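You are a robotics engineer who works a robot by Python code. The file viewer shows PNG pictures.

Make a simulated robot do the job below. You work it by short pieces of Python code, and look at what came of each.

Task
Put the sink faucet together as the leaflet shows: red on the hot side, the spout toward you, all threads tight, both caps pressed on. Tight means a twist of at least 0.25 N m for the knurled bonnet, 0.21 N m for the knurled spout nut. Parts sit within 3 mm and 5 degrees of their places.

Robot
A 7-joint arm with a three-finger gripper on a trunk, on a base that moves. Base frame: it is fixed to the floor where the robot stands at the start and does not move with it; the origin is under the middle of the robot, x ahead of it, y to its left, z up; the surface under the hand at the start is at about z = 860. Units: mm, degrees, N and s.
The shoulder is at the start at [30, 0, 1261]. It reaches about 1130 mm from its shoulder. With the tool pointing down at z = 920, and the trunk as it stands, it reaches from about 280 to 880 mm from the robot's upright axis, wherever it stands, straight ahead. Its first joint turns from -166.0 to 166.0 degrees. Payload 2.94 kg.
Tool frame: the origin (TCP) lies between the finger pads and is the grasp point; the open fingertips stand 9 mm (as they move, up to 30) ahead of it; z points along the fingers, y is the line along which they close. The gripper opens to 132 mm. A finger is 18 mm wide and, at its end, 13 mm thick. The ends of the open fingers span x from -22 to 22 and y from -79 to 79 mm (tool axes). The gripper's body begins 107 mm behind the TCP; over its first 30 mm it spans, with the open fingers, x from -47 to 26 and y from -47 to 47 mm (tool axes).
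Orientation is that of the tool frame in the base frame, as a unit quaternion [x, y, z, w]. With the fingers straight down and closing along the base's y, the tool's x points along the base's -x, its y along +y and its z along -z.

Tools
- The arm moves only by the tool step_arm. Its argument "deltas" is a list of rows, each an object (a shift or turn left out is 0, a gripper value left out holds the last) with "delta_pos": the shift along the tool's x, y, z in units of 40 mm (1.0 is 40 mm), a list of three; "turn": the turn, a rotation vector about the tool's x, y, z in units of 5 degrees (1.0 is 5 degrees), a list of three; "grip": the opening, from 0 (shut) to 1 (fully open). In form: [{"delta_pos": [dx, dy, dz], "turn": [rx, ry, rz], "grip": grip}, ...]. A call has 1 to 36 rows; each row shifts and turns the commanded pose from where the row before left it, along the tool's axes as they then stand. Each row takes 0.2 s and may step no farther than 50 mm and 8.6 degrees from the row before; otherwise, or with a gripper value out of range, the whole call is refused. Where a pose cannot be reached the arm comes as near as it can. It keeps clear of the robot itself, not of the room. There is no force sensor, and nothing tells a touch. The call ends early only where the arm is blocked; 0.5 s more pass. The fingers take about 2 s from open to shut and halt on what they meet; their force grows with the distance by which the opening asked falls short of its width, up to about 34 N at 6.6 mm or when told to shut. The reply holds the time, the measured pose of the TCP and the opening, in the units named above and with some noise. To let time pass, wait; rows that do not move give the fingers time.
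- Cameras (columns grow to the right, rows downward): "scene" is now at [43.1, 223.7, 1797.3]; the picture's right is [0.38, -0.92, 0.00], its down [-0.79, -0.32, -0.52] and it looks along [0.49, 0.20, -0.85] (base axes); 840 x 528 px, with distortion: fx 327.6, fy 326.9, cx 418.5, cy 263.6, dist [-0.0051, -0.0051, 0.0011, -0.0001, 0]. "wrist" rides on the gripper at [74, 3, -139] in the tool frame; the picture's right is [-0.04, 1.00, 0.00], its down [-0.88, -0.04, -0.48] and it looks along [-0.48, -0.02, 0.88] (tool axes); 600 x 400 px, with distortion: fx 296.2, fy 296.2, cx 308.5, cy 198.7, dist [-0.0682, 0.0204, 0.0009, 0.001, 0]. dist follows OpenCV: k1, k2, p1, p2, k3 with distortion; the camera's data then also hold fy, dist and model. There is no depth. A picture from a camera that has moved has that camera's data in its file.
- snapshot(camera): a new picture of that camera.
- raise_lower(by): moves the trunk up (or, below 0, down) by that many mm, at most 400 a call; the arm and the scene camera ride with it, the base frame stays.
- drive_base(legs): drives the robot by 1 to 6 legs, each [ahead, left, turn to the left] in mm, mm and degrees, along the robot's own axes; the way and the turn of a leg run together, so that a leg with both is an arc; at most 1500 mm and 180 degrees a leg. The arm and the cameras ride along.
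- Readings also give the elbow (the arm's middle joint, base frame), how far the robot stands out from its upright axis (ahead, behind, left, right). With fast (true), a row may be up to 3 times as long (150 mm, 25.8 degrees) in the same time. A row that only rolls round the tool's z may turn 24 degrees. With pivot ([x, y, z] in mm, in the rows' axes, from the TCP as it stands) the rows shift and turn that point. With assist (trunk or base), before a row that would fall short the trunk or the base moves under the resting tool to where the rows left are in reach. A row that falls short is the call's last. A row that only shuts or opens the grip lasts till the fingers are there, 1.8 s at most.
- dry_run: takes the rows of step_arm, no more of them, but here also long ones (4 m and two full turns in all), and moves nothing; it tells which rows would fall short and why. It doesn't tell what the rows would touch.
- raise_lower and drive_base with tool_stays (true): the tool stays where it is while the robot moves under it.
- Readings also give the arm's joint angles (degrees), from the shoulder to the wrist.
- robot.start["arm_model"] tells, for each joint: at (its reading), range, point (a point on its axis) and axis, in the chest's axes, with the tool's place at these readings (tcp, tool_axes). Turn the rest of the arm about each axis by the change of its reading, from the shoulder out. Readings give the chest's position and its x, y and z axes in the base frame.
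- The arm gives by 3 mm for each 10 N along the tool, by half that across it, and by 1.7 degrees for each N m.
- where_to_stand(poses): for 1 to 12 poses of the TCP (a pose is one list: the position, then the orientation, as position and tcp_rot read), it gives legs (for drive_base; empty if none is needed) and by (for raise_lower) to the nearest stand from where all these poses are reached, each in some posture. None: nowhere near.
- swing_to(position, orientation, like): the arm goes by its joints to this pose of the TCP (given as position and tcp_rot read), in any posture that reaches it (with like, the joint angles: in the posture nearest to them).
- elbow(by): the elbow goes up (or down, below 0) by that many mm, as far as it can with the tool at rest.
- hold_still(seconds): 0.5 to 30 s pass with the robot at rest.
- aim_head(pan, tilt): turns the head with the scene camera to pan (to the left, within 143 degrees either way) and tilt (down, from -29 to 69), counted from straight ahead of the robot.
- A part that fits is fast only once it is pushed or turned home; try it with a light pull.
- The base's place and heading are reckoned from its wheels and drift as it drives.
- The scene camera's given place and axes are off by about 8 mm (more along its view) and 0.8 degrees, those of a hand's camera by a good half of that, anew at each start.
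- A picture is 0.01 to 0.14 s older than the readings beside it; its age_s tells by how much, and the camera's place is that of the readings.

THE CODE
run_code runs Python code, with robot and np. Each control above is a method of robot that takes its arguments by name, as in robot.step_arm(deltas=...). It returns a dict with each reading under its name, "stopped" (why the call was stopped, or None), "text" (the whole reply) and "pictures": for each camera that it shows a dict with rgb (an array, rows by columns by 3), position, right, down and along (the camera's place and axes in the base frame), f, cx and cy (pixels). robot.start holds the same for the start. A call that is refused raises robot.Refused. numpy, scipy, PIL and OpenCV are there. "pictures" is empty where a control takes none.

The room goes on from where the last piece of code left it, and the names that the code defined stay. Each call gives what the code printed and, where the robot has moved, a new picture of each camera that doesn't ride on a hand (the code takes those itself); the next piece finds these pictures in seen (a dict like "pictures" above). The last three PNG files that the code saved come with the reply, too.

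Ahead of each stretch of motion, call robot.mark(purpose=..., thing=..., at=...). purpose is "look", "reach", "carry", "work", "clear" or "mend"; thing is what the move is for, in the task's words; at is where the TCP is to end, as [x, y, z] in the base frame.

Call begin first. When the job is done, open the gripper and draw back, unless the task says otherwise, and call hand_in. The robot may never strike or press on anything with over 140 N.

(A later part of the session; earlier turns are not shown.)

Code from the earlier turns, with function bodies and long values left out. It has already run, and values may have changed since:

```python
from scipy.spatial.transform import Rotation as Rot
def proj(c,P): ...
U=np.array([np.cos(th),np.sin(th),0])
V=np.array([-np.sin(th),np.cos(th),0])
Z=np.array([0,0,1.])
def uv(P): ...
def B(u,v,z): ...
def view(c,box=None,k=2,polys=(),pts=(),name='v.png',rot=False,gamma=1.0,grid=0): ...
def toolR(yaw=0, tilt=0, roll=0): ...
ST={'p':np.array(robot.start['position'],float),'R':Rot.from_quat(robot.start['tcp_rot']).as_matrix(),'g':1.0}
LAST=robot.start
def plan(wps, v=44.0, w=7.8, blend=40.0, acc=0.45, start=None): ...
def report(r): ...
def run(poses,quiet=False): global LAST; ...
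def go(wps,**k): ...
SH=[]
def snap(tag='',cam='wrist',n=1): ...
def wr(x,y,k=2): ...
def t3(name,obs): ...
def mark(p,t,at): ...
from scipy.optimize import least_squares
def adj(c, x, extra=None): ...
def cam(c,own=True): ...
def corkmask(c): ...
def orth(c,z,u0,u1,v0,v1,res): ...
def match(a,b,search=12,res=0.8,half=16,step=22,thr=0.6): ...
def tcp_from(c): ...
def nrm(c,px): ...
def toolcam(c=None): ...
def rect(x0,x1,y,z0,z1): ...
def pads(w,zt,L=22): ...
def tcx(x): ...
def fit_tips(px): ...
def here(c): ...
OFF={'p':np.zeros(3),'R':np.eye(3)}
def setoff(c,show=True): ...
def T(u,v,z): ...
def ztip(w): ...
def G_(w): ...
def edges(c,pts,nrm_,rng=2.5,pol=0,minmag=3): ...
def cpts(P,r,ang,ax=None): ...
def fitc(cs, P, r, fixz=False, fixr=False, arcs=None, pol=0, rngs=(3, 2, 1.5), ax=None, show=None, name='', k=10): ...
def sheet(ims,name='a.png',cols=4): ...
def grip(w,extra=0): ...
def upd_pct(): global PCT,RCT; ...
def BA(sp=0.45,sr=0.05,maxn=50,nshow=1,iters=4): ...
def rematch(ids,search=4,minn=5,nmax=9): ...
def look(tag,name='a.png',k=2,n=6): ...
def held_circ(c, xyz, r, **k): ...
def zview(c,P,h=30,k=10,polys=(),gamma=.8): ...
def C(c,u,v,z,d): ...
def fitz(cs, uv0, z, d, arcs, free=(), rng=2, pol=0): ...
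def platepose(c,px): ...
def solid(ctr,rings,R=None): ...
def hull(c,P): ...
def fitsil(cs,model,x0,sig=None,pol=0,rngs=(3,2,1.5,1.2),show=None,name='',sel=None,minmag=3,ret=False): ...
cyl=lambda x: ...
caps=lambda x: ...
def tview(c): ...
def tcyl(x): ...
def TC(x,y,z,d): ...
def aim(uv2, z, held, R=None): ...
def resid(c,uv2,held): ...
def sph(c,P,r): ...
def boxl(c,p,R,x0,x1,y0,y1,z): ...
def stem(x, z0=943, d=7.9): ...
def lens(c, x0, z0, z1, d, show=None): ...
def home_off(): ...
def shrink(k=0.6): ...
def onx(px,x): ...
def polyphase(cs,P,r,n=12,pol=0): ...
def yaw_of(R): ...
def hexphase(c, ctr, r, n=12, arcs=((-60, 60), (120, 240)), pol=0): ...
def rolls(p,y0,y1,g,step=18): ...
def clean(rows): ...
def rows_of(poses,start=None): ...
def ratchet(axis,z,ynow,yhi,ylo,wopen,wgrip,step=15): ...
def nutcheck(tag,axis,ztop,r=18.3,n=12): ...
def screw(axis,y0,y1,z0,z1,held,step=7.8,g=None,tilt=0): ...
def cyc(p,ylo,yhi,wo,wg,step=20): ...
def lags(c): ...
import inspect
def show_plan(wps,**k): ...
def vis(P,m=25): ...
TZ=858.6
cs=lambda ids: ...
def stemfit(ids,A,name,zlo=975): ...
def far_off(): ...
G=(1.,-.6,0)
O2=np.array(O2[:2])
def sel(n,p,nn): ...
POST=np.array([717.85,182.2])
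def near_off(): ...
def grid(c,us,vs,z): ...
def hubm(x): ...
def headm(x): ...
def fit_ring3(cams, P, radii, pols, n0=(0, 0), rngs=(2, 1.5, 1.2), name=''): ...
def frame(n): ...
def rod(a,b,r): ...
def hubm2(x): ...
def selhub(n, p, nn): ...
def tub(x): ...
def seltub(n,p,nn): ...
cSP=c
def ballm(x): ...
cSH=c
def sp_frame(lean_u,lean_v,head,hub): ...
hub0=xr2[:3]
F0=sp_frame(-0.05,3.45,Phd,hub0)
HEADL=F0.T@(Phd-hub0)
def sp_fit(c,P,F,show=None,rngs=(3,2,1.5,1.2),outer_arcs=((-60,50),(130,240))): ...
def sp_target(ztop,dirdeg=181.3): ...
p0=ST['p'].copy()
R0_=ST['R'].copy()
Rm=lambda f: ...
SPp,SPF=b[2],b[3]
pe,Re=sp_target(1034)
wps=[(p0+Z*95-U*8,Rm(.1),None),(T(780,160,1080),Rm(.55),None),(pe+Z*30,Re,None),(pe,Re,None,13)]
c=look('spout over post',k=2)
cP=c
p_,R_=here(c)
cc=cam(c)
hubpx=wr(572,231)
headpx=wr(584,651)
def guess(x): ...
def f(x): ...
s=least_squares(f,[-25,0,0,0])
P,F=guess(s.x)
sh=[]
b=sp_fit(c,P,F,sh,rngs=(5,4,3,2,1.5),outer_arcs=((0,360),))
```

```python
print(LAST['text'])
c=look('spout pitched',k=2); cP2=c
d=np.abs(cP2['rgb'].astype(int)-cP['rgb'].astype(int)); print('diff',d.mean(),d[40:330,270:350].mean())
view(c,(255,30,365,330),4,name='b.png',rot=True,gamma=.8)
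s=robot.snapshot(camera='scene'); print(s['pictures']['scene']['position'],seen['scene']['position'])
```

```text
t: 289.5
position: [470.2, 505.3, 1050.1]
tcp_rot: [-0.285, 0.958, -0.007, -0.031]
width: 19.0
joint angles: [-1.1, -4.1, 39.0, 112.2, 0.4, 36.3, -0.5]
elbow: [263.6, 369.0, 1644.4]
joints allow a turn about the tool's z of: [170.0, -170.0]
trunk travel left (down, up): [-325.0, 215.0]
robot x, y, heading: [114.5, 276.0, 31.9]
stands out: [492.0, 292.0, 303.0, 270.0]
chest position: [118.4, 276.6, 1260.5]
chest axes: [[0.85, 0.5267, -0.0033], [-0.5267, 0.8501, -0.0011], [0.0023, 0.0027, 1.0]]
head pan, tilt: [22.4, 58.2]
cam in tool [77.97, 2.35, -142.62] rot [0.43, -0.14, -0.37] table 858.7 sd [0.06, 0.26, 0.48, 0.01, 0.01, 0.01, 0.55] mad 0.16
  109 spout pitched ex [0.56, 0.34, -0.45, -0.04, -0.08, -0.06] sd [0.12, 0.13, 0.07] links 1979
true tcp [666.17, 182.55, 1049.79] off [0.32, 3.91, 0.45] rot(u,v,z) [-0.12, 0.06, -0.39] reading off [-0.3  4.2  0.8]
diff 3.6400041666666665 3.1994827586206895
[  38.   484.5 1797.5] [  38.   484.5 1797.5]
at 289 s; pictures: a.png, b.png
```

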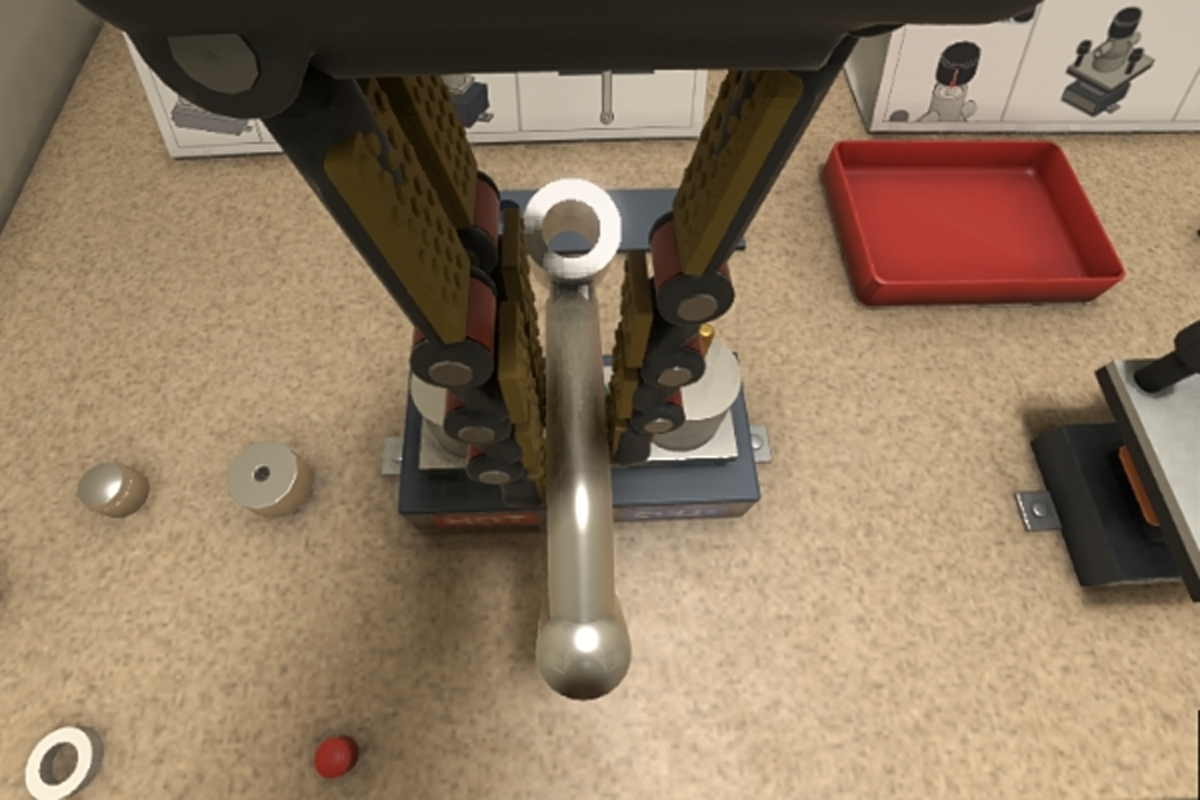

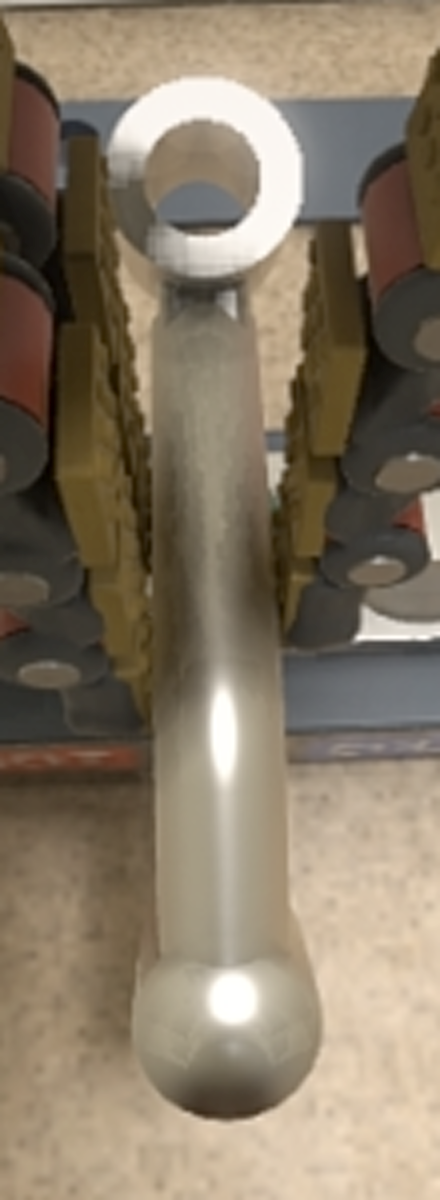

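```python
def ballpts(Cn,r,cpos,ang,e_ref):
    d=cpos-Cn; D=np.linalg.norm(d); d=d/D; e1=e_ref-(e_ref@d)*d; e1/=np.linalg.norm(e1)
    return cpts(Cn+d*r*r/D,r*np.sqrt(1-(r/D)**2),ang,(e1,np.cross(d,e1)))
def edge_obs(cc,fn,ang,rg,pol):
    p=proj(cc,fn(ang)); t=proj(cc,fn(ang+.01))-p; t/=np.linalg.norm(t,axis=1)[:,None]
    ctr=proj(cc,fn(np.linspace(0,2*np.pi,12,endpoint=False))).mean(0)
    nn=np.c_[t[:,1],-t[:,0]]; nn*=np.sign(((p-ctr)*nn).sum(1))[:,None]; e,ok=edges(cc,p,nn,rg,pol); return ang[ok],e[ok],nn[ok]
x=np.r_[B(892.2,209.2,926.3),13.55]; cams=cs([105,42,95,84,90,4,101]); refs=[V]+[Z+V*.8]*6; arcs=[130]+[55]*6
for rg in (3,2,1.5):
    obs=[edge_obs(cc,lambda a:ballpts(x[:3],x[3],cc['position'],a,e),np.radians(np.arange(-w,w+1,3.)),rg,0) for cc,e,w in zip(cams,refs,arcs)]
    s=least_squares(lambda x:np.concatenate([((proj(cc,ballpts(x[:3],x[3],cc['position'],a,e))-ed)*nn).sum(1) for cc,e,(a,ed,nn) in zip(cams,refs,obs)]),x,loss='cauchy',f_scale=.2); x=s.x
print('ball',np.round(uv(x[:3]),2),2*x[3],np.median(np.abs(s.fun)))
BR=x[3]; BALL=F0.T@(x[:3]-hub0); print(BALL)
def sp_fit(c,P,F,show=None,rngs=(3,2,1.5,1.2),outer_arcs=((-60,50),(130,240)),ballarc=85):
    cc=cam(c); x=np.zeros(6)
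    an=[np.concatenate([np.arange(a,b,4.) for a,b in outer_arcs]),np.arange(0,360,4.),np.arange(-ballarc,ballarc+1,2.)]; pols=[(0.3,0,-1.),1,0]
    def pts(x,k,ang):
        Fx=Rot.from_rotvec(x[3:]).as_matrix()@F
        if k==2: return ballpts(P+x[:3]+Fx@BALL,BR,cc['position'],ang,Fx[:,0])
        return cpts(P+x[:3],(15.93,9.41)[k],ang,(Fx[:,0],Fx[:,1]))
    for rg in rngs:
        obs=[(k,)+edge_obs(cc,lambda a:pts(x,k,a),np.radians(an[k]),rg,pols[k]) for k in range(3)]
        s=least_squares(lambda x:np.concatenate([((proj(cc,pts(x,k,a))-e)*nn).sum(1) for k,a,e,nn in obs]),x,loss='cauchy',f_scale=.2,x_scale=[1,1,1,.01,.01,.01]); x=s.x
    F2=Rot.from_rotvec(x[3:]).as_matrix()@F; P2=P+x[:3]; n=F2[:,2]; p,R=here(c)
    print('hub top',np.round(uv(P2),2).tolist(),'lean',np.round(np.degrees(np.arcsin([n@U,n@V])),2).tolist(),'dir',round(np.degrees(np.arctan2(F2[:,0]@V,F2[:,0]@U))%360,2),'mad',np.median(np.abs(s.fun)).round(2),'| in tool',np.round(R.T@(P2-p),2).tolist(),'axis',np.round(np.degrees(np.arcsin((R.T@n)[:2])),2).tolist())
    if show is not None:
        a=np.linspace(0,6.3,60); show.append(zview(cc,P2,34,6,[proj(cc,pts(x,k,a)) for k in (0,1)]+[proj(cc,cpts(P2-40*n,9.41,a,(F2[:,0],F2[:,1])))])); show.append(zview(cc,P2+F2@BALL,42,5,[proj(cc,pts(x,2,a))]))
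    return P2,F2,R.T@(P2-p),R.T@F2
sh=[]
a=sp_fit(cSP,hub0,F0); a=sp_fit(cSH,hub0,F0,sh)
b2=sp_fit(cP2,b[0],b[1],sh,outer_arcs=((0,360),)); sheet(sh,'a.png')
print('hub bottom',uv(b2[0]-40*b2[1][:,2]),'near rim',uv(b2[0]-40*b2[1][:,2]+16*b2[1][:,0]))
for nm,(Pp,Ff) in dict(before=(SPp,SPF),now=(b2[2],b2[3])).items():
    print(nm,'tube in tool',[np.round(Pp+Ff@(F0.T@(B(894,v,z)-hub0)),1).tolist() for v,z in ((112,889.3),(152,913.2))],'ball',np.round(Pp+Ff@BALL,1))
```

```text
ball [892.2 209.2 924.9] 27.433361182782793 0.17784922134343822
[125.   0.  27.]
hub top [895.18, 82.75, 905.67] lean [-0.24, 3.64] dir 91.32 mad 0.07 | in tool [-51.42, 1.69, 13.35] axis [3.73, -0.02]
hub top [895.25, 82.71, 905.59] lean [-0.08, 3.57] dir 90.78 mad 0.09 | in tool [-52.27, -0.18, 11.88] axis [3.6, 0.09]
hub top [725.69, 183.59, 1048.02] lean [-27.02, -0.69] dir 180.92 mad 0.14 | in tool [-59.52, -0.38, -1.95] axis [30.62, 0.05]
hub bottom [ 743.9  184.1 1012.4] near rim [ 729.6  183.8 1005.1]
before tube in tool [[-22.9, -0.5, 28.1], [17.1, 0.7, 4.2]] ball [74.3  0.6 -7.3]
now tube in tool [[-40.9, -0.7, 25.8], [5.6, 0.5, 22.8]] ball [61.8  0.3 38.5]
at 289 s; pictures: a.png
```

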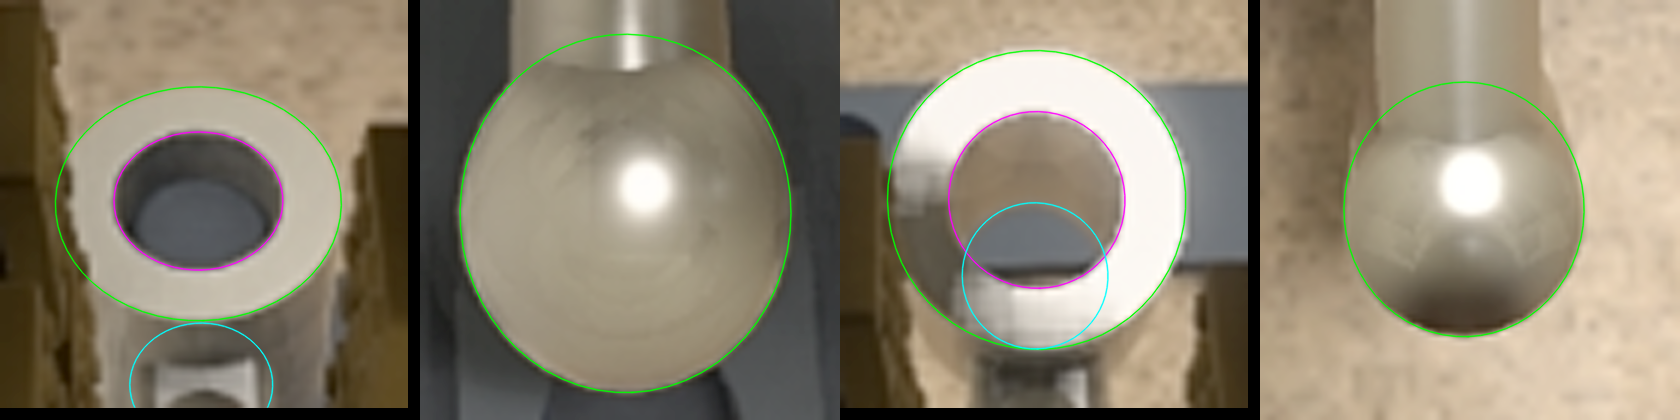

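```python
SPp,SPF=b2[2],b2[3]
SPF=Rot.from_rotvec([0,np.radians(0.2),0]).as_matrix()@SPF if False else SPF
setoff(cP2); shrink(0.7)
def sp_cmd(Ft,bottom):
    Rt=Ft@SPF.T; P=bottom+40*Ft[:,2]-Rt@SPp
    return P-OFF['p'],OFF['R'].T@Rt
def sp_up(dirdeg=181.3):
    e1=np.cos(np.radians(dirdeg))*U+np.sin(np.radians(dirdeg))*V; return np.c_[e1,np.cross(Z,e1),Z]
Fa=OFF['R']@ST['R']@SPF; Ba=ST['p']+OFF['p']+OFF['R']@ST['R']@SPp-40*Fa[:,2]; Fb=sp_up(); Bb=B(*POST,1008)
rv=Rot.from_matrix(Fb@Fa.T).as_rotvec(); N=11
ps=[]
for i in range(1,N+1):
    f=i/N; f=f*f*(3-2*f); Ft=Rot.from_rotvec(rv*f).as_matrix()@Fa; bot=Ba+(Bb-Ba)*f+Z*5*np.sin(np.pi*f)
    ps.append(sp_cmd(Ft,bot)+(0.0,)); print(np.round(uv(ps[-1][0]),1),'bottom',np.round(uv(bot),1),'near rim',np.round(uv(bot+16*Ft[:,0]),1))
down=[sp_cmd(Fb,B(*POST,z))+(0.0,) for z in (970,935)]
print(robot.dry_run(deltas=rows_of(ps+down))['text'])
```

```text
true tcp [666.17, 182.55, 1049.79] off [0.32, 3.91, 0.45] rot(u,v,z) [-0.12, 0.06, -0.39] reading off [-0.3  4.2  0.8]
[ 665.7  178.6 1050.5] bottom [ 743.3  183.7 1012.4] near rim [ 729.   183.4 1005.3]
[ 665.2  178.5 1053.5] bottom [ 741.7  183.6 1013.1] near rim [ 727.1  183.3 1006.4]
[ 664.6  178.4 1057.8] bottom [ 739.2  183.4 1014.1] near rim [ 724.4  183.2 1008.1]
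[ 664.1  178.2 1062.8] bottom [ 736.1  183.3 1014.9] near rim [ 721.   183.  1009.8]
[ 663.8  178.1 1067.4] bottom [ 732.7  183.1 1015.2] near rim [ 717.2  182.8 1011. ]
[ 663.7  177.9 1071.1] bottom [ 729.1  182.9 1014.7] near rim [ 713.5  182.5 1011.4]
[ 663.9  177.8 1073.7] bottom [ 725.7  182.7 1013.3] near rim [ 709.9  182.3 1011. ]
[ 664.3  177.7 1075.2] bottom [ 722.6  182.5 1011.5] near rim [ 706.7  182.1 1010.1]
[ 664.7  177.6 1076. ] bottom [ 720.1  182.3 1009.7] near rim [ 704.1  182.  1009.1]
[ 665.1  177.5 1076.3] bottom [ 718.5  182.2 1008.5] near rim [ 702.5  181.9 1008.3]
[ 665.2  177.5 1076.4] bottom [ 717.9  182.2 1008. ] near rim [ 701.9  181.8 1008. ]
every row is in reach
at 289 s; pictures: scene
```

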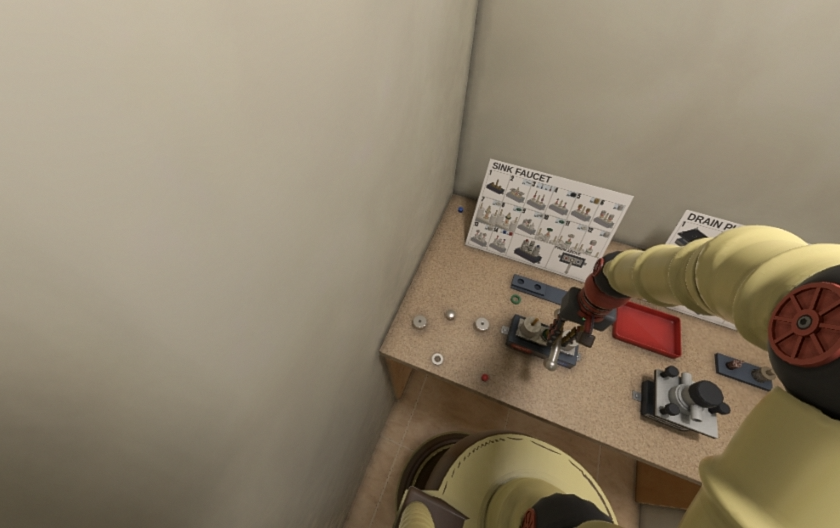

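```python
mark('mend','spout, slipped in the fingers',ps[-1][0]+OFF['p'])
run(ps[:4])
c=look('spout tilting',k=2); sh=[]
p_,R_=here(c); b=sp_fit(c,p_+R_@SPp,R_@SPF,sh,outer_arcs=((0,360),)); sheet(sh,'b.png')
```

```text
t 290.8 uvz [ 665.4  180.6 1063.6] err(uvz) [1.3 2.4 0.8] rot err [0.04, -0.07, -0.36] w 19.0 J [-0.9, 0.2, 36.2, 107.9, 0.3, 47.1, -0.6] stopped None
cam in tool [77.96, 2.35, -142.91] rot [0.43, -0.14, -0.37] table 858.98 sd [0.06, 0.26, 0.47, 0.01, 0.01, 0.01, 0.54] mad 0.16
  110 spout tilting ex [0.72, 0.62, -0.43, -0.06, 0.02, -0.04] sd [0.15, 0.13, 0.07] links 2491
true tcp [665.5, 181.2, 1063.52] off [1.43, 2.96, 0.76] rot(u,v,z) [-0.05, 0.0, -0.45] reading off [1.3 2.4 0.8]
hub top [724.55, 181.95, 1053.25] lean [-18.33, -5.28] dir 179.74 mad 0.12 | in tool [-59.9, -0.69, -1.87] axis [30.06, -4.7]
at 291 s; pictures: scene, a.png, b.png
```

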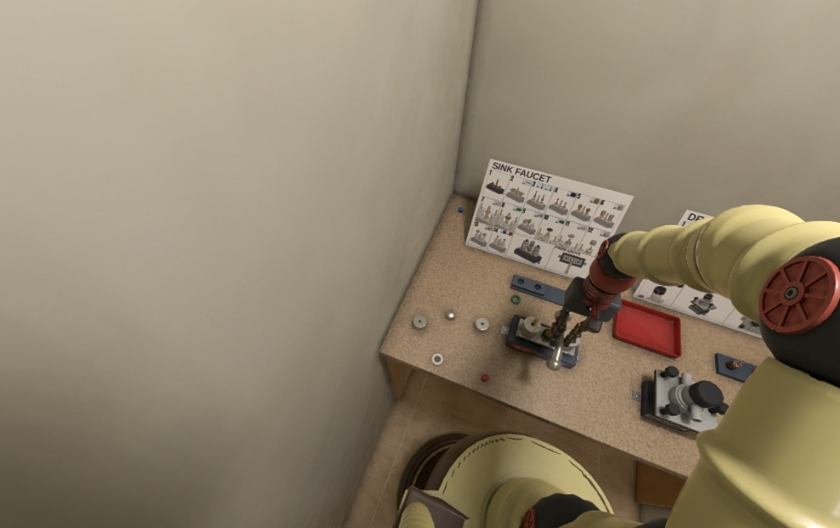

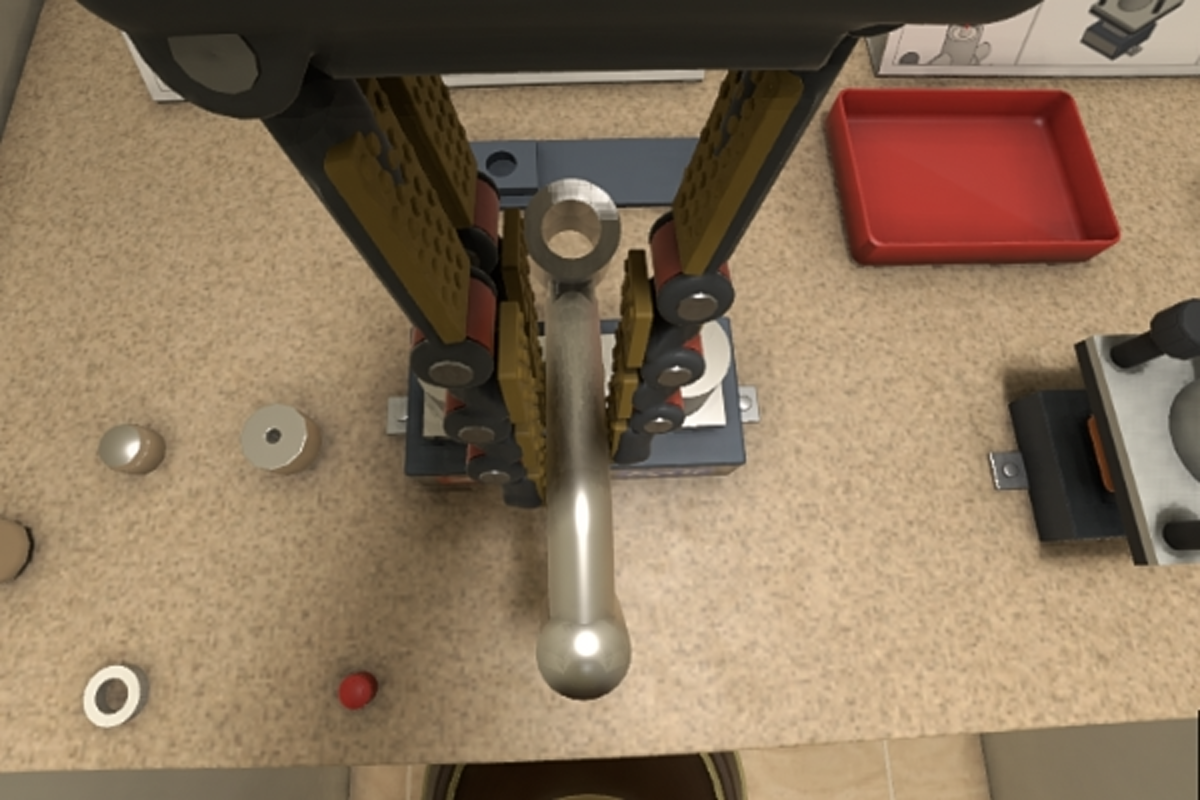

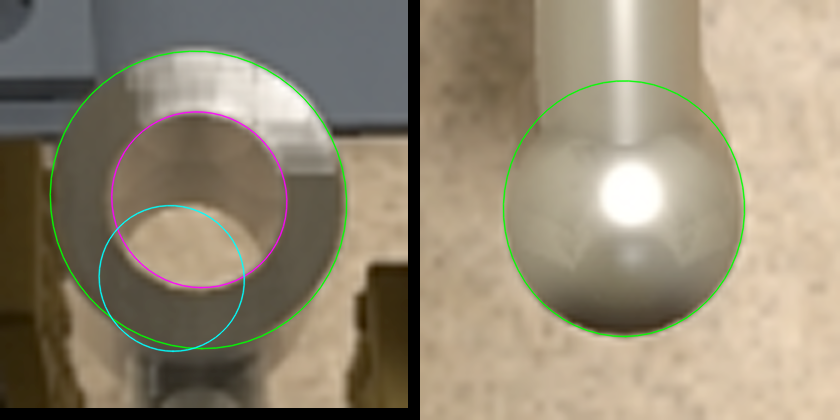

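```python
src=inspect.getsource(BA).replace('(g[6]-860)/5','(g[6]-858.55)/0.005'); exec(src,globals())
BA(nshow=2)
def sp_fit(c,P,F,show=None,rngs=(3,2,1.5,1.2),outer_arcs=((0,360),),ballarc=85,through=True,L=40.0):
    cc=cam(c); x=np.zeros(6)
    an=[np.concatenate([np.arange(a,b,4.) for a,b in outer_arcs]),np.arange(0,360,4.),np.arange(-ballarc,ballarc+1,2.),np.arange(180-50,180+51,2.)]; pols=[0,0,0,0]
    def pts(x,k,ang):
        Fx=Rot.from_rotvec(x[3:]).as_matrix()@F
        if k==2: return ballpts(P+x[:3]+Fx@BALL,BR,cc['position'],ang,Fx[:,0])
        if k==3: return cpts(P+x[:3]-L*Fx[:,2],9.41,ang,(Fx[:,0],Fx[:,1]))
        return cpts(P+x[:3],(15.93,9.41)[k],ang,(Fx[:,0],Fx[:,1]))
    for rg in rngs:
        obs=[(k,)+edge_obs(cc,lambda a:pts(x,k,a),np.radians(an[k]),rg,pols[k]) for k in range(4 if through else 3)]
        s=least_squares(lambda x:np.concatenate([((proj(cc,pts(x,k,a))-e)*nn).sum(1) for k,a,e,nn in obs]),x,loss='cauchy',f_scale=.2,x_scale=[1,1,1,.01,.01,.01]); x=s.x
    F2=Rot.from_rotvec(x[3:]).as_matrix()@F; P2=P+x[:3]; n=F2[:,2]; p,R=here(c)
    print('hub top',np.round(uv(P2),2).tolist(),'bottom',np.round(uv(P2-40*n),2).tolist(),'lean',np.round(np.degrees(np.arcsin([n@U,n@V])),2).tolist(),'dir',round(np.degrees(np.arctan2(F2[:,0]@V,F2[:,0]@U))%360,2),'mad',np.median(np.abs(s.fun)).round(2),'| in tool',np.round(R.T@(P2-p),2).tolist(),'axis',np.round(np.degrees(np.arcsin((R.T@n)[:2])),2).tolist())
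    if show is not None:
        a=np.linspace(0,6.3,60); show.append(zview(cc,P2,34,6,[proj(cc,pts(x,k,a)) for k in (0,1,3)])); show.append(zview(cc,P2+F2@BALL,42,5,[proj(cc,pts(x,2,a))]))
    return P2,F2,R.T@(P2-p),R.T@F2
sh=[]
for i in (108,109,110):
    p_,R_=here(SH[i]); b=sp_fit(SH[i],p_+R_@SPp,R_@SPF,sh if i>108 else None,rngs=(2,1.5,1.2))
sheet(sh,'a.png')
```

```text
cam in tool [77.96, 2.35, -142.49] rot [0.43, -0.14, -0.37] table 858.55 sd [0.06, 0.06, 0.08, 0.01, 0.01, 0.01, 0.0] mad 0.16
  109 spout pitched ex [0.52, 0.28, -0.45, -0.03, -0.09, -0.06] sd [0.11, 0.12, 0.07] links 2742
  110 spout tilting ex [0.79, 0.66, -0.43, -0.06, 0.02, -0.04] sd [0.12, 0.13, 0.07] links 2491
hub top [726.05, 183.58, 1047.4] bottom [743.83, 184.62, 1011.58] lean [-26.4, -1.48] dir 180.73 mad 0.12 | in tool [-59.94, -0.37, -1.34] axis [30.01, -0.75]
hub top [726.02, 183.58, 1047.41] bottom [743.82, 184.61, 1011.61] lean [-26.42, -1.48] dir 180.73 mad 0.12 | in tool [-59.93, -0.37, -1.36] axis [30.03, -0.75]
hub top [724.39, 182.23, 1052.9] bottom [737.17, 183.15, 1015.01] lean [-18.62, -1.32] dir 180.77 mad 0.12 | in tool [-59.75, -0.41, -1.49] axis [30.3, -0.73]
at 291 s; pictures: a.png
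```

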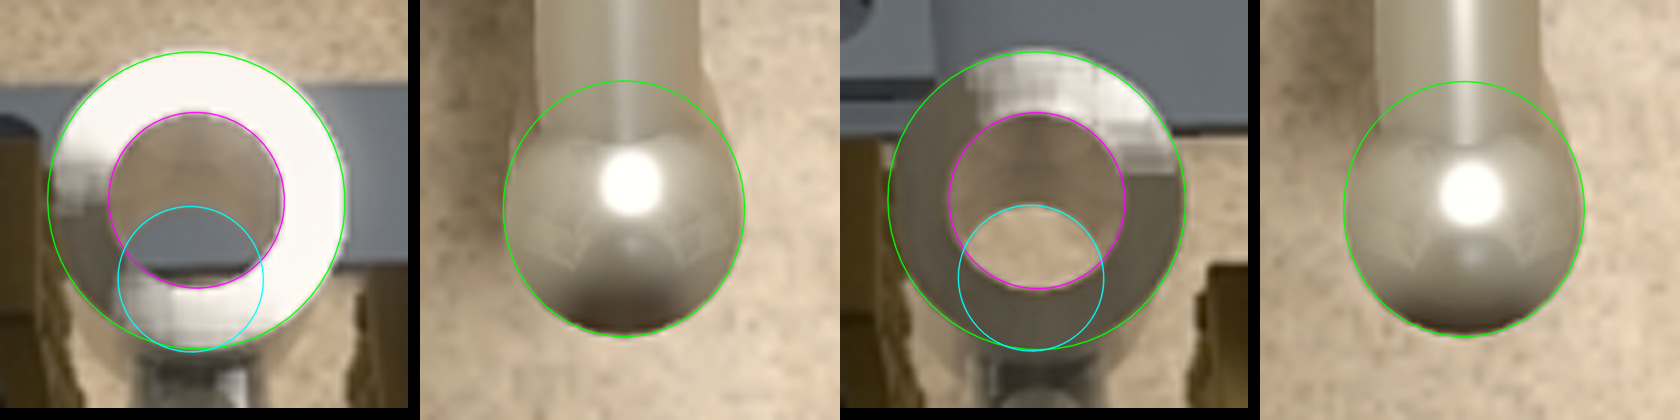

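```python
SPp,SPF=b[2],b[3]; setoff(SH[110]); shrink(0.7)
Fa=OFF['R']@ST['R']@SPF; Ba=ST['p']+OFF['p']+OFF['R']@ST['R']@SPp-40*Fa[:,2]; Fb=sp_up(); Bb=B(*POST,1006.5)
rv=Rot.from_matrix(Fb@Fa.T).as_rotvec(); N=8; ps=[]
for i in range(1,N+1):
    f=i/N; f=f*f*(3-2*f); Ft=Rot.from_rotvec(rv*f).as_matrix()@Fa; bot=Ba+(Bb-Ba)*f+Z*2.5*np.sin(np.pi*f)
    ps.append(sp_cmd(Ft,bot)+(0.0,))
run(ps)
c=look('spout upright',k=2); sh=[]
p_,R_=here(c); b=sp_fit(c,p_+R_@SPp,R_@SPF,sh,rngs=(2,1.5,1.2)); sheet(sh,'b.png'); print(POST)
```

```text
true tcp [665.58, 181.2, 1063.51] off [1.5, 2.95, 0.76] rot(u,v,z) [-0.05, 0.0, -0.45] reading off [1.3 2.4 0.8]
t 292.8 uvz [ 664.6  181.5 1076.4] err(uvz) [0.4 3.1 1.5] rot err [-0.1, -0.1, -0.4] w 19.0 J [-1.5, 12.5, 32.0, 97.4, -0.8, 68.0, 0.4] stopped None
cam in tool [77.93, 2.35, -142.5] rot [0.43, -0.14, -0.36] table 858.55 sd [0.06, 0.06, 0.08, 0.01, 0.01, 0.01, 0.0] mad 0.16
  111 spout upright ex [0.5, 0.99, -0.74, -0.04, -0.05, -0.02] sd [0.13, 0.12, 0.07] links 3020
true tcp [666.75, 181.44, 1074.83] off [2.47, 3.0, -0.12] rot(u,v,z) [-0.17, -0.12, -0.43] reading off [0.4 3.1 1.5]
hub top [719.19, 182.34, 1046.16] bottom [719.17, 182.01, 1006.16] lean [0.02, 0.47] dir 181.41 mad 0.12 | in tool [-59.75, -0.35, -1.58] axis [30.15, -0.39]
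[717.9 182.2]
at 293 s; pictures: scene, a.png, b.png
```

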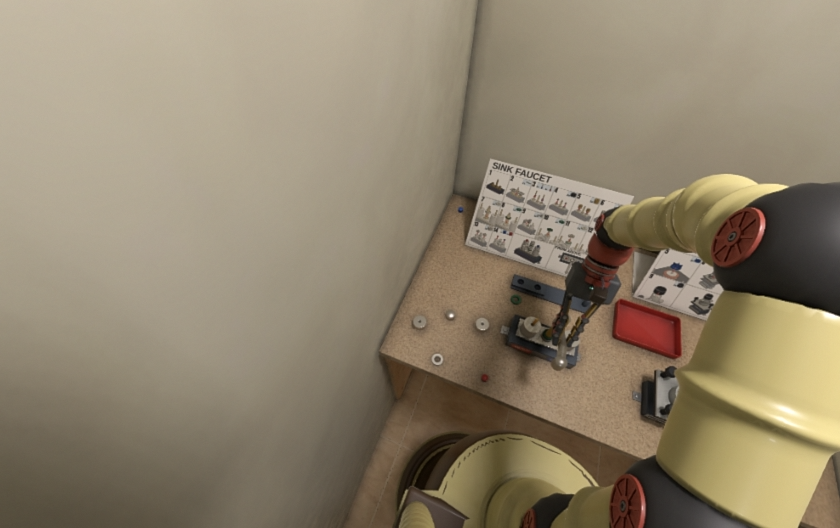

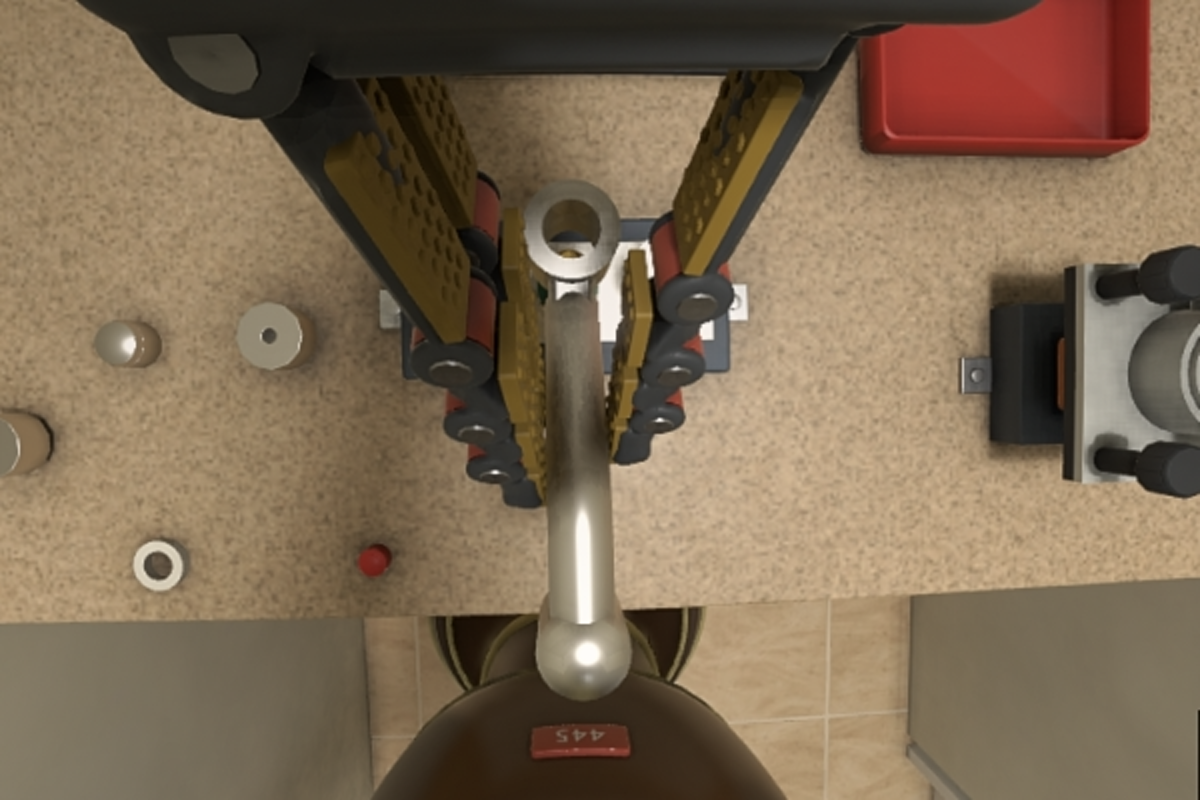

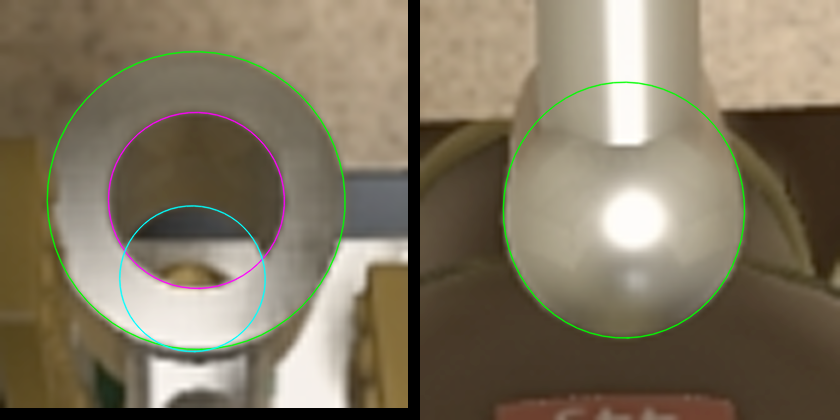

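```python
mark('carry','spout onto the post',sp_cmd(Fb,B(*POST,934.7))[0]+OFF['p'])
SPp=b[2]; SPF=Rot.from_rotvec(Rot.from_matrix(b[3]@SPF.T).as_rotvec()*.35).as_matrix()@SPF
shrink(0.85)
pe,Re=sp_cmd(Fb,B(*POST,991.5))
go([(pe,Re,None,7)])
c=look('spout at shoulder',name=None); sh=[]
p_,R_=here(c); b=sp_fit(c,p_+R_@SPp,R_@SPF,sh,rngs=(2,1.5,1.2)); print(POST)
cc=cam(c); sh.append(zview(cc,b[0],34,6,[C(cc,*POST,1001,8.3)])); sh.append(zview(cc,b[0],34,6)); sheet(sh,'b.png')
```

```text
t 294.0 uvz [ 665.4  180.9 1061.2] err(uvz) [2.2 2.6 0.8] rot err [-0.13, -0.36, -0.37] w 19.0 J [-1.6, 13.4, 32.8, 97.3, -0.8, 66.4, 0.5] stopped None
cam in tool [77.92, 2.37, -142.51] rot [0.43, -0.15, -0.36] table 858.55 sd [0.06, 0.06, 0.08, 0.01, 0.01, 0.01, 0.0] mad 0.16
  112 spout at shoulder ex [-0.15, 0.62, -0.51, -0.11, -0.04, -0.04] sd [0.12, 0.11, 0.06] links 3430
true tcp [665.46, 181.57, 1060.62] off [2.19, 3.3, 0.23] rot(u,v,z) [-0.41, -0.25, -0.37] reading off [2.2 2.6 0.8]
hub top [717.92, 182.48, 1032.02] bottom [717.98, 182.44, 992.02] lean [-0.09, 0.05] dir 181.33 mad 0.13 | in tool [-59.73, -0.36, -1.59] axis [30.21, -0.8]
[717.9 182.2]
at 294 s; pictures: scene, b.png
```

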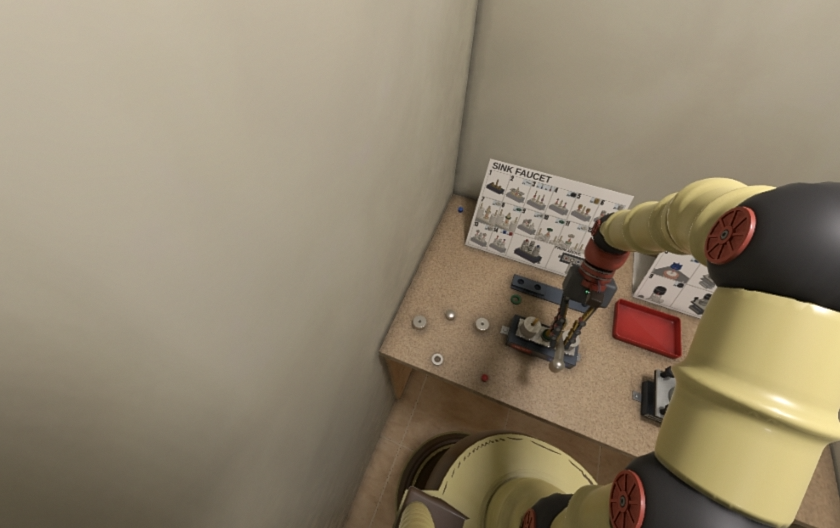

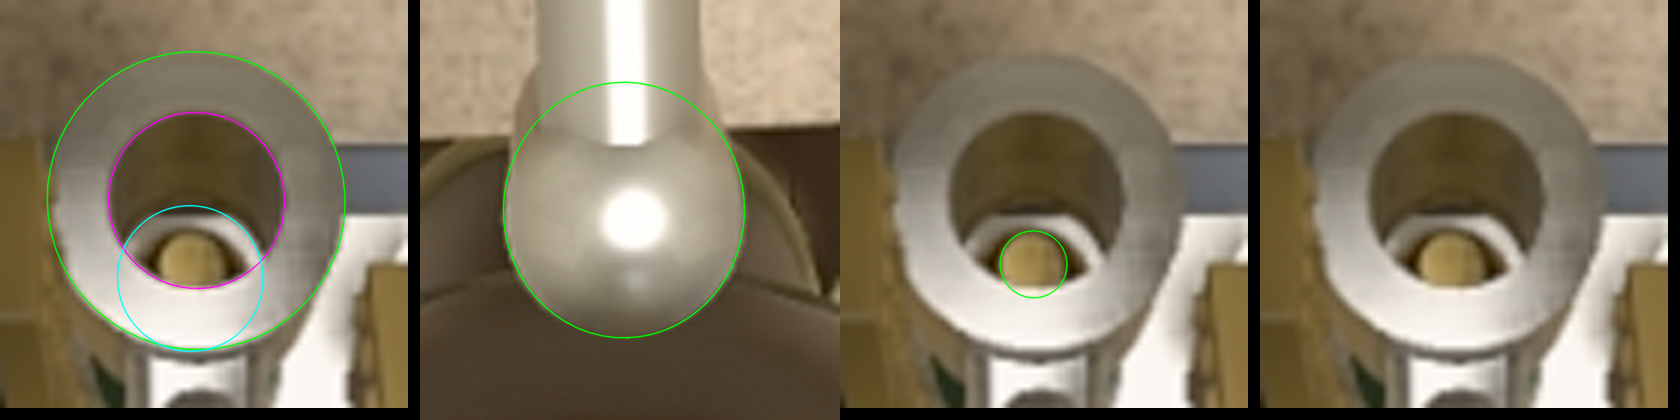

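```python
go([(ST['p']-Z*24-V*0.2,None,None,7)])
c=look('spout half on',name=None); sh=[]
p_,R_=here(c); b=sp_fit(c,p_+R_@SPp,R_@SPF,sh,rngs=(2,1.5,1.2),through=False); print(POST)
cc=cam(c); sh.append(zview(cc,b[0],34,6,[C(cc,*POST,1001,8.3)])); sheet(sh,'b.png')
```

```text
t 295.2 uvz [ 665.3  180.7 1036.5] err(uvz) [2.1 2.7 0.1] rot err [-0.27, -0.29, -0.35] w 19.0 J [-1.6, 15.4, 34.0, 96.7, -0.8, 63.9, 0.5] stopped None
cam in tool [77.91, 2.37, -142.51] rot [0.43, -0.15, -0.36] table 858.55 sd [0.06, 0.06, 0.08, 0.01, 0.01, 0.01, 0.0] mad 0.16
  113 spout half on ex [0.07, 0.15, -0.36, -0.02, -0.02, -0.02] sd [0.11, 0.1, 0.06] links 3740
true tcp [665.73, 181.41, 1036.07] off [2.47, 3.34, -0.32] rot(u,v,z) [-0.41, -0.14, -0.37] reading off [2.1 2.7 0.1]
hub top [718.15, 182.35, 1007.44] bottom [718.17, 181.64, 967.45] lean [-0.03, 1.02] dir 181.55 mad 0.12 | in tool [-59.71, -0.32, -1.66] axis [30.23, 0.16]
[717.9 182.2]
at 295 s; pictures: scene, b.png
```

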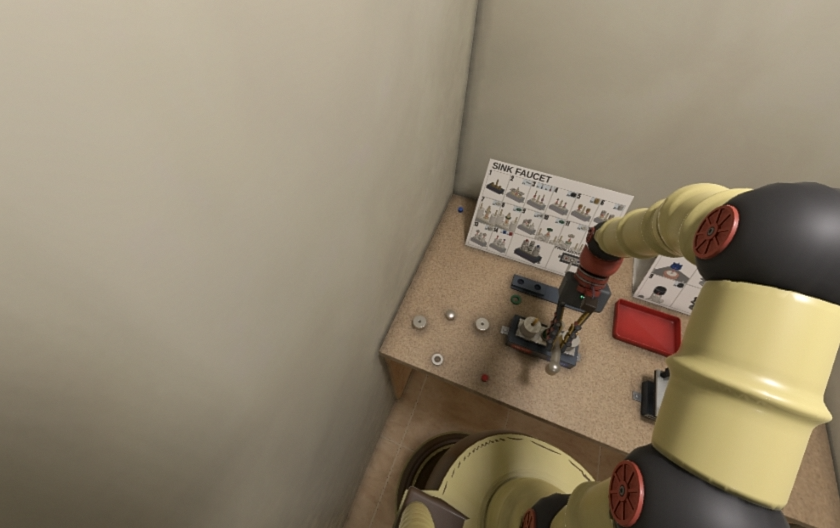

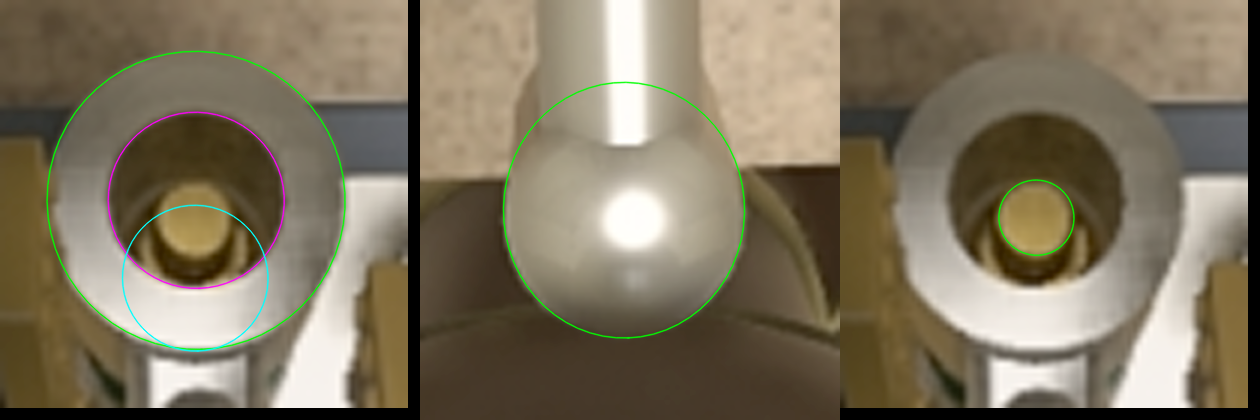

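```python
go([(ST['p']-Z*33.2-U*0.2,None,None,9)])
c=look('spout down',k=2); sh=[]
p_,R_=here(c); b=sp_fit(c,p_+R_@SPp,R_@SPF,sh,rngs=(2,1.5,1.2),through=False); print(POST); sheet(sh,'b.png')
```

```text
t 296.6 uvz [ 663.3  182.  1003.6] err(uvz) [0.2 3.9 0.4] rot err [-0.13, -0.36, -0.37] w 19.0 J [-1.6, 18.0, 35.6, 95.8, -0.8, 60.4, 0.6] stopped None
cam in tool [77.9, 2.37, -142.52] rot [0.43, -0.15, -0.35] table 858.55 sd [0.06, 0.05, 0.08, 0.01, 0.01, 0.01, 0.0] mad 0.16
  114 spout down ex [1.02, -0.13, -0.84, -0.09, -0.06, 0.02] sd [0.1, 0.1, 0.05] links 3331
true tcp [664.49, 181.37, 1003.03] off [1.43, 3.3, -0.16] rot(u,v,z) [-0.41, -0.3, -0.38] reading off [0.2 3.9 0.4]
hub top [716.95, 182.27, 974.89] bottom [717.25, 182.23, 934.89] lean [-0.43, 0.06] dir 181.32 mad 0.11 | in tool [-59.5, -0.35, -1.93] axis [30.5, -0.78]
[717.9 182.2]
at 297 s; pictures: scene, a.png, b.png
```

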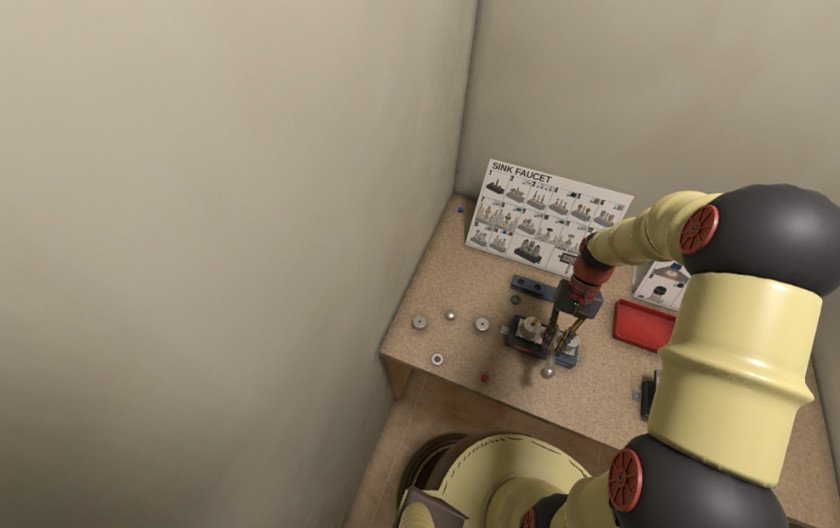

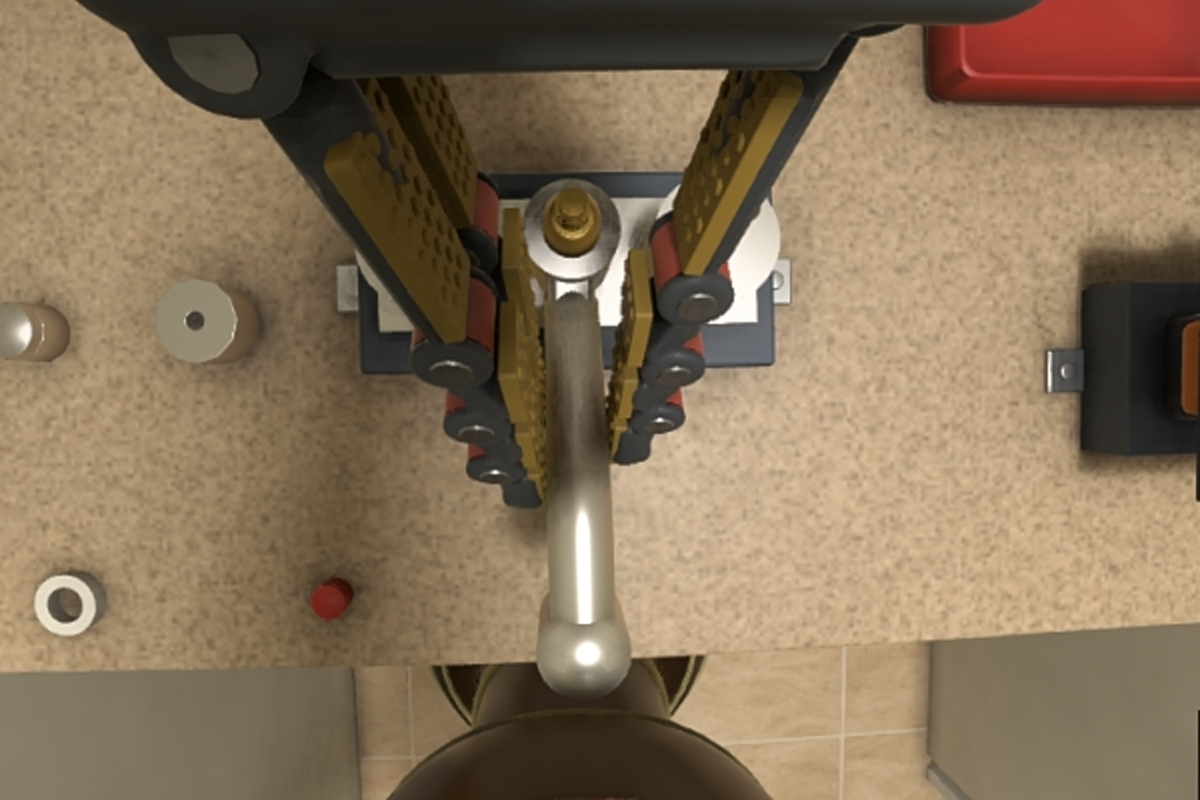

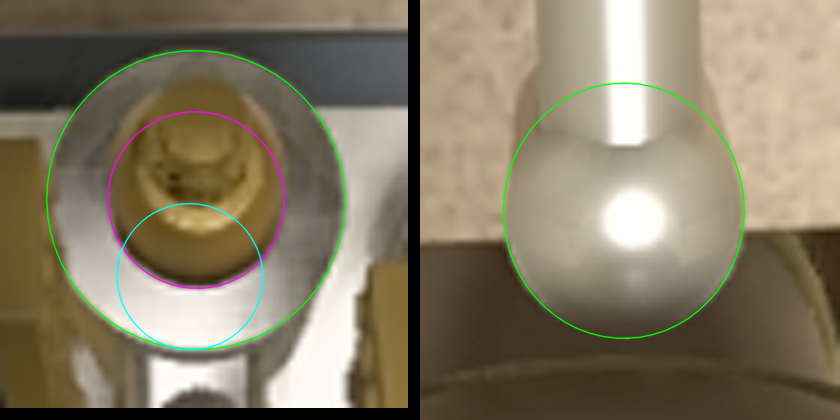

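```python
mark('clear','spout',B(664,181,1050))
grip(32)
c=look('spout released',name=None); sh=[]
b=sp_fit(c,b[0],b[1],sh,rngs=(3,2,1.5,1.2),through=False); sheet(sh,'b.png'); SPW=b
home_off(); OFF['p']=B(1.0,2.6,-0.5)-B(0,0,0)
mark('reach','second green O-ring',B(*O2,889.3))
R=toolR(0)
wps=[(ST['p']+Z*48,toolR(1,-20),G_(36)),(T(765,245,1050),toolR(0,-3),G_(42)),(T(*O2,940),R,G_(42)),(aim(O2,890.3,(0,0.55,25),R),R,G_(41),18)]
ps=plan(wps,blend=22); print([np.round(uv(q[0]+q[1]@np.array([-22,0,30]))).tolist() for q in ps]); run(ps)
c=look('at oring2',k=2)
x=fitsil([cam(c)],cyl,[*O2,TZ,864.4,30.8],sig=[50,50,.01,.01,.1],name='o2',pol=G)
resid(c,x[:2],(0,0.55,25));
```

```text
t 297.5 uvz [ 663.4  182.  1003.5] err(uvz) [0.4 4.  0.3] rot err [0.05, -0.08, -0.34] w 32.0 J [-1.4, 18.2, 35.5, 95.7, -0.5, 60.7, 0.1] stopped None
cam in tool [77.89, 2.36, -142.53] rot [0.43, -0.15, -0.35] table 858.55 sd [0.06, 0.05, 0.08, 0.01, 0.01, 0.01, 0.0] mad 0.16
  115 spout released ex [0.95, -0.08, -0.59, -0.05, -0.05, -0.03] sd [0.1, 0.1, 0.05] links 3572
true tcp [664.65, 181.47, 1002.82] off [1.59, 3.4, -0.37] rot(u,v,z) [0.0, -0.06, -0.38] reading off [0.4 4.  0.3]
hub top [716.94, 182.3, 974.96] bottom [718.62, 182.16, 935.0] lean [-2.41, 0.2] dir 180.85 mad 0.14 | in tool [-59.2, -0.63, -2.31] axis [32.69, -0.16]
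[[669.0, 178.0, 983.0], [678.0, 181.0, 1010.0], [717.0, 204.0, 1017.0], [758.0, 227.0, 1018.0], [793.0, 248.0, 1004.0], [815.0, 261.0, 969.0], [836.0, 273.0, 933.0], [848.0, 281.0, 903.0], [849.0, 281.0, 885.0], [849.0, 281.0, 869.0], [849.0, 281.0, 861.0]]
t 300.7 uvz [829.  282.9 891.1] err(uvz) [2.  2.  0.3] rot err [-0.3, -0.2, -0.01] w 44.8 J [-11.1, 27.9, 39.5, 84.0, -0.5, 28.3, 11.8] stopped None
cam in tool [77.89, 2.35, -142.52] rot [0.43, -0.15, -0.35] table 858.55 sd [0.05, 0.05, 0.08, 0.01, 0.01, 0.01, 0.0] mad 0.16
  116 at oring2 ex [0.58, -0.5, 0.07, 0.03, 0.01, -0.08] sd [0.08, 0.08, 0.05] links 732
true tcp [829.01, 282.06, 890.85] off [1.95, 1.22, 0.05] rot(u,v,z) [-0.29, 0.02, -0.16] reading off [2.  2.  0.3]
o2 [828.03, 283.81, 858.6, 864.4, 30.81] n 157 mad 0.14
held point at [829.0, 282.48, 865.84] miss [0.97, -1.32]
at 301 s; pictures: scene, b.png, a.png
```

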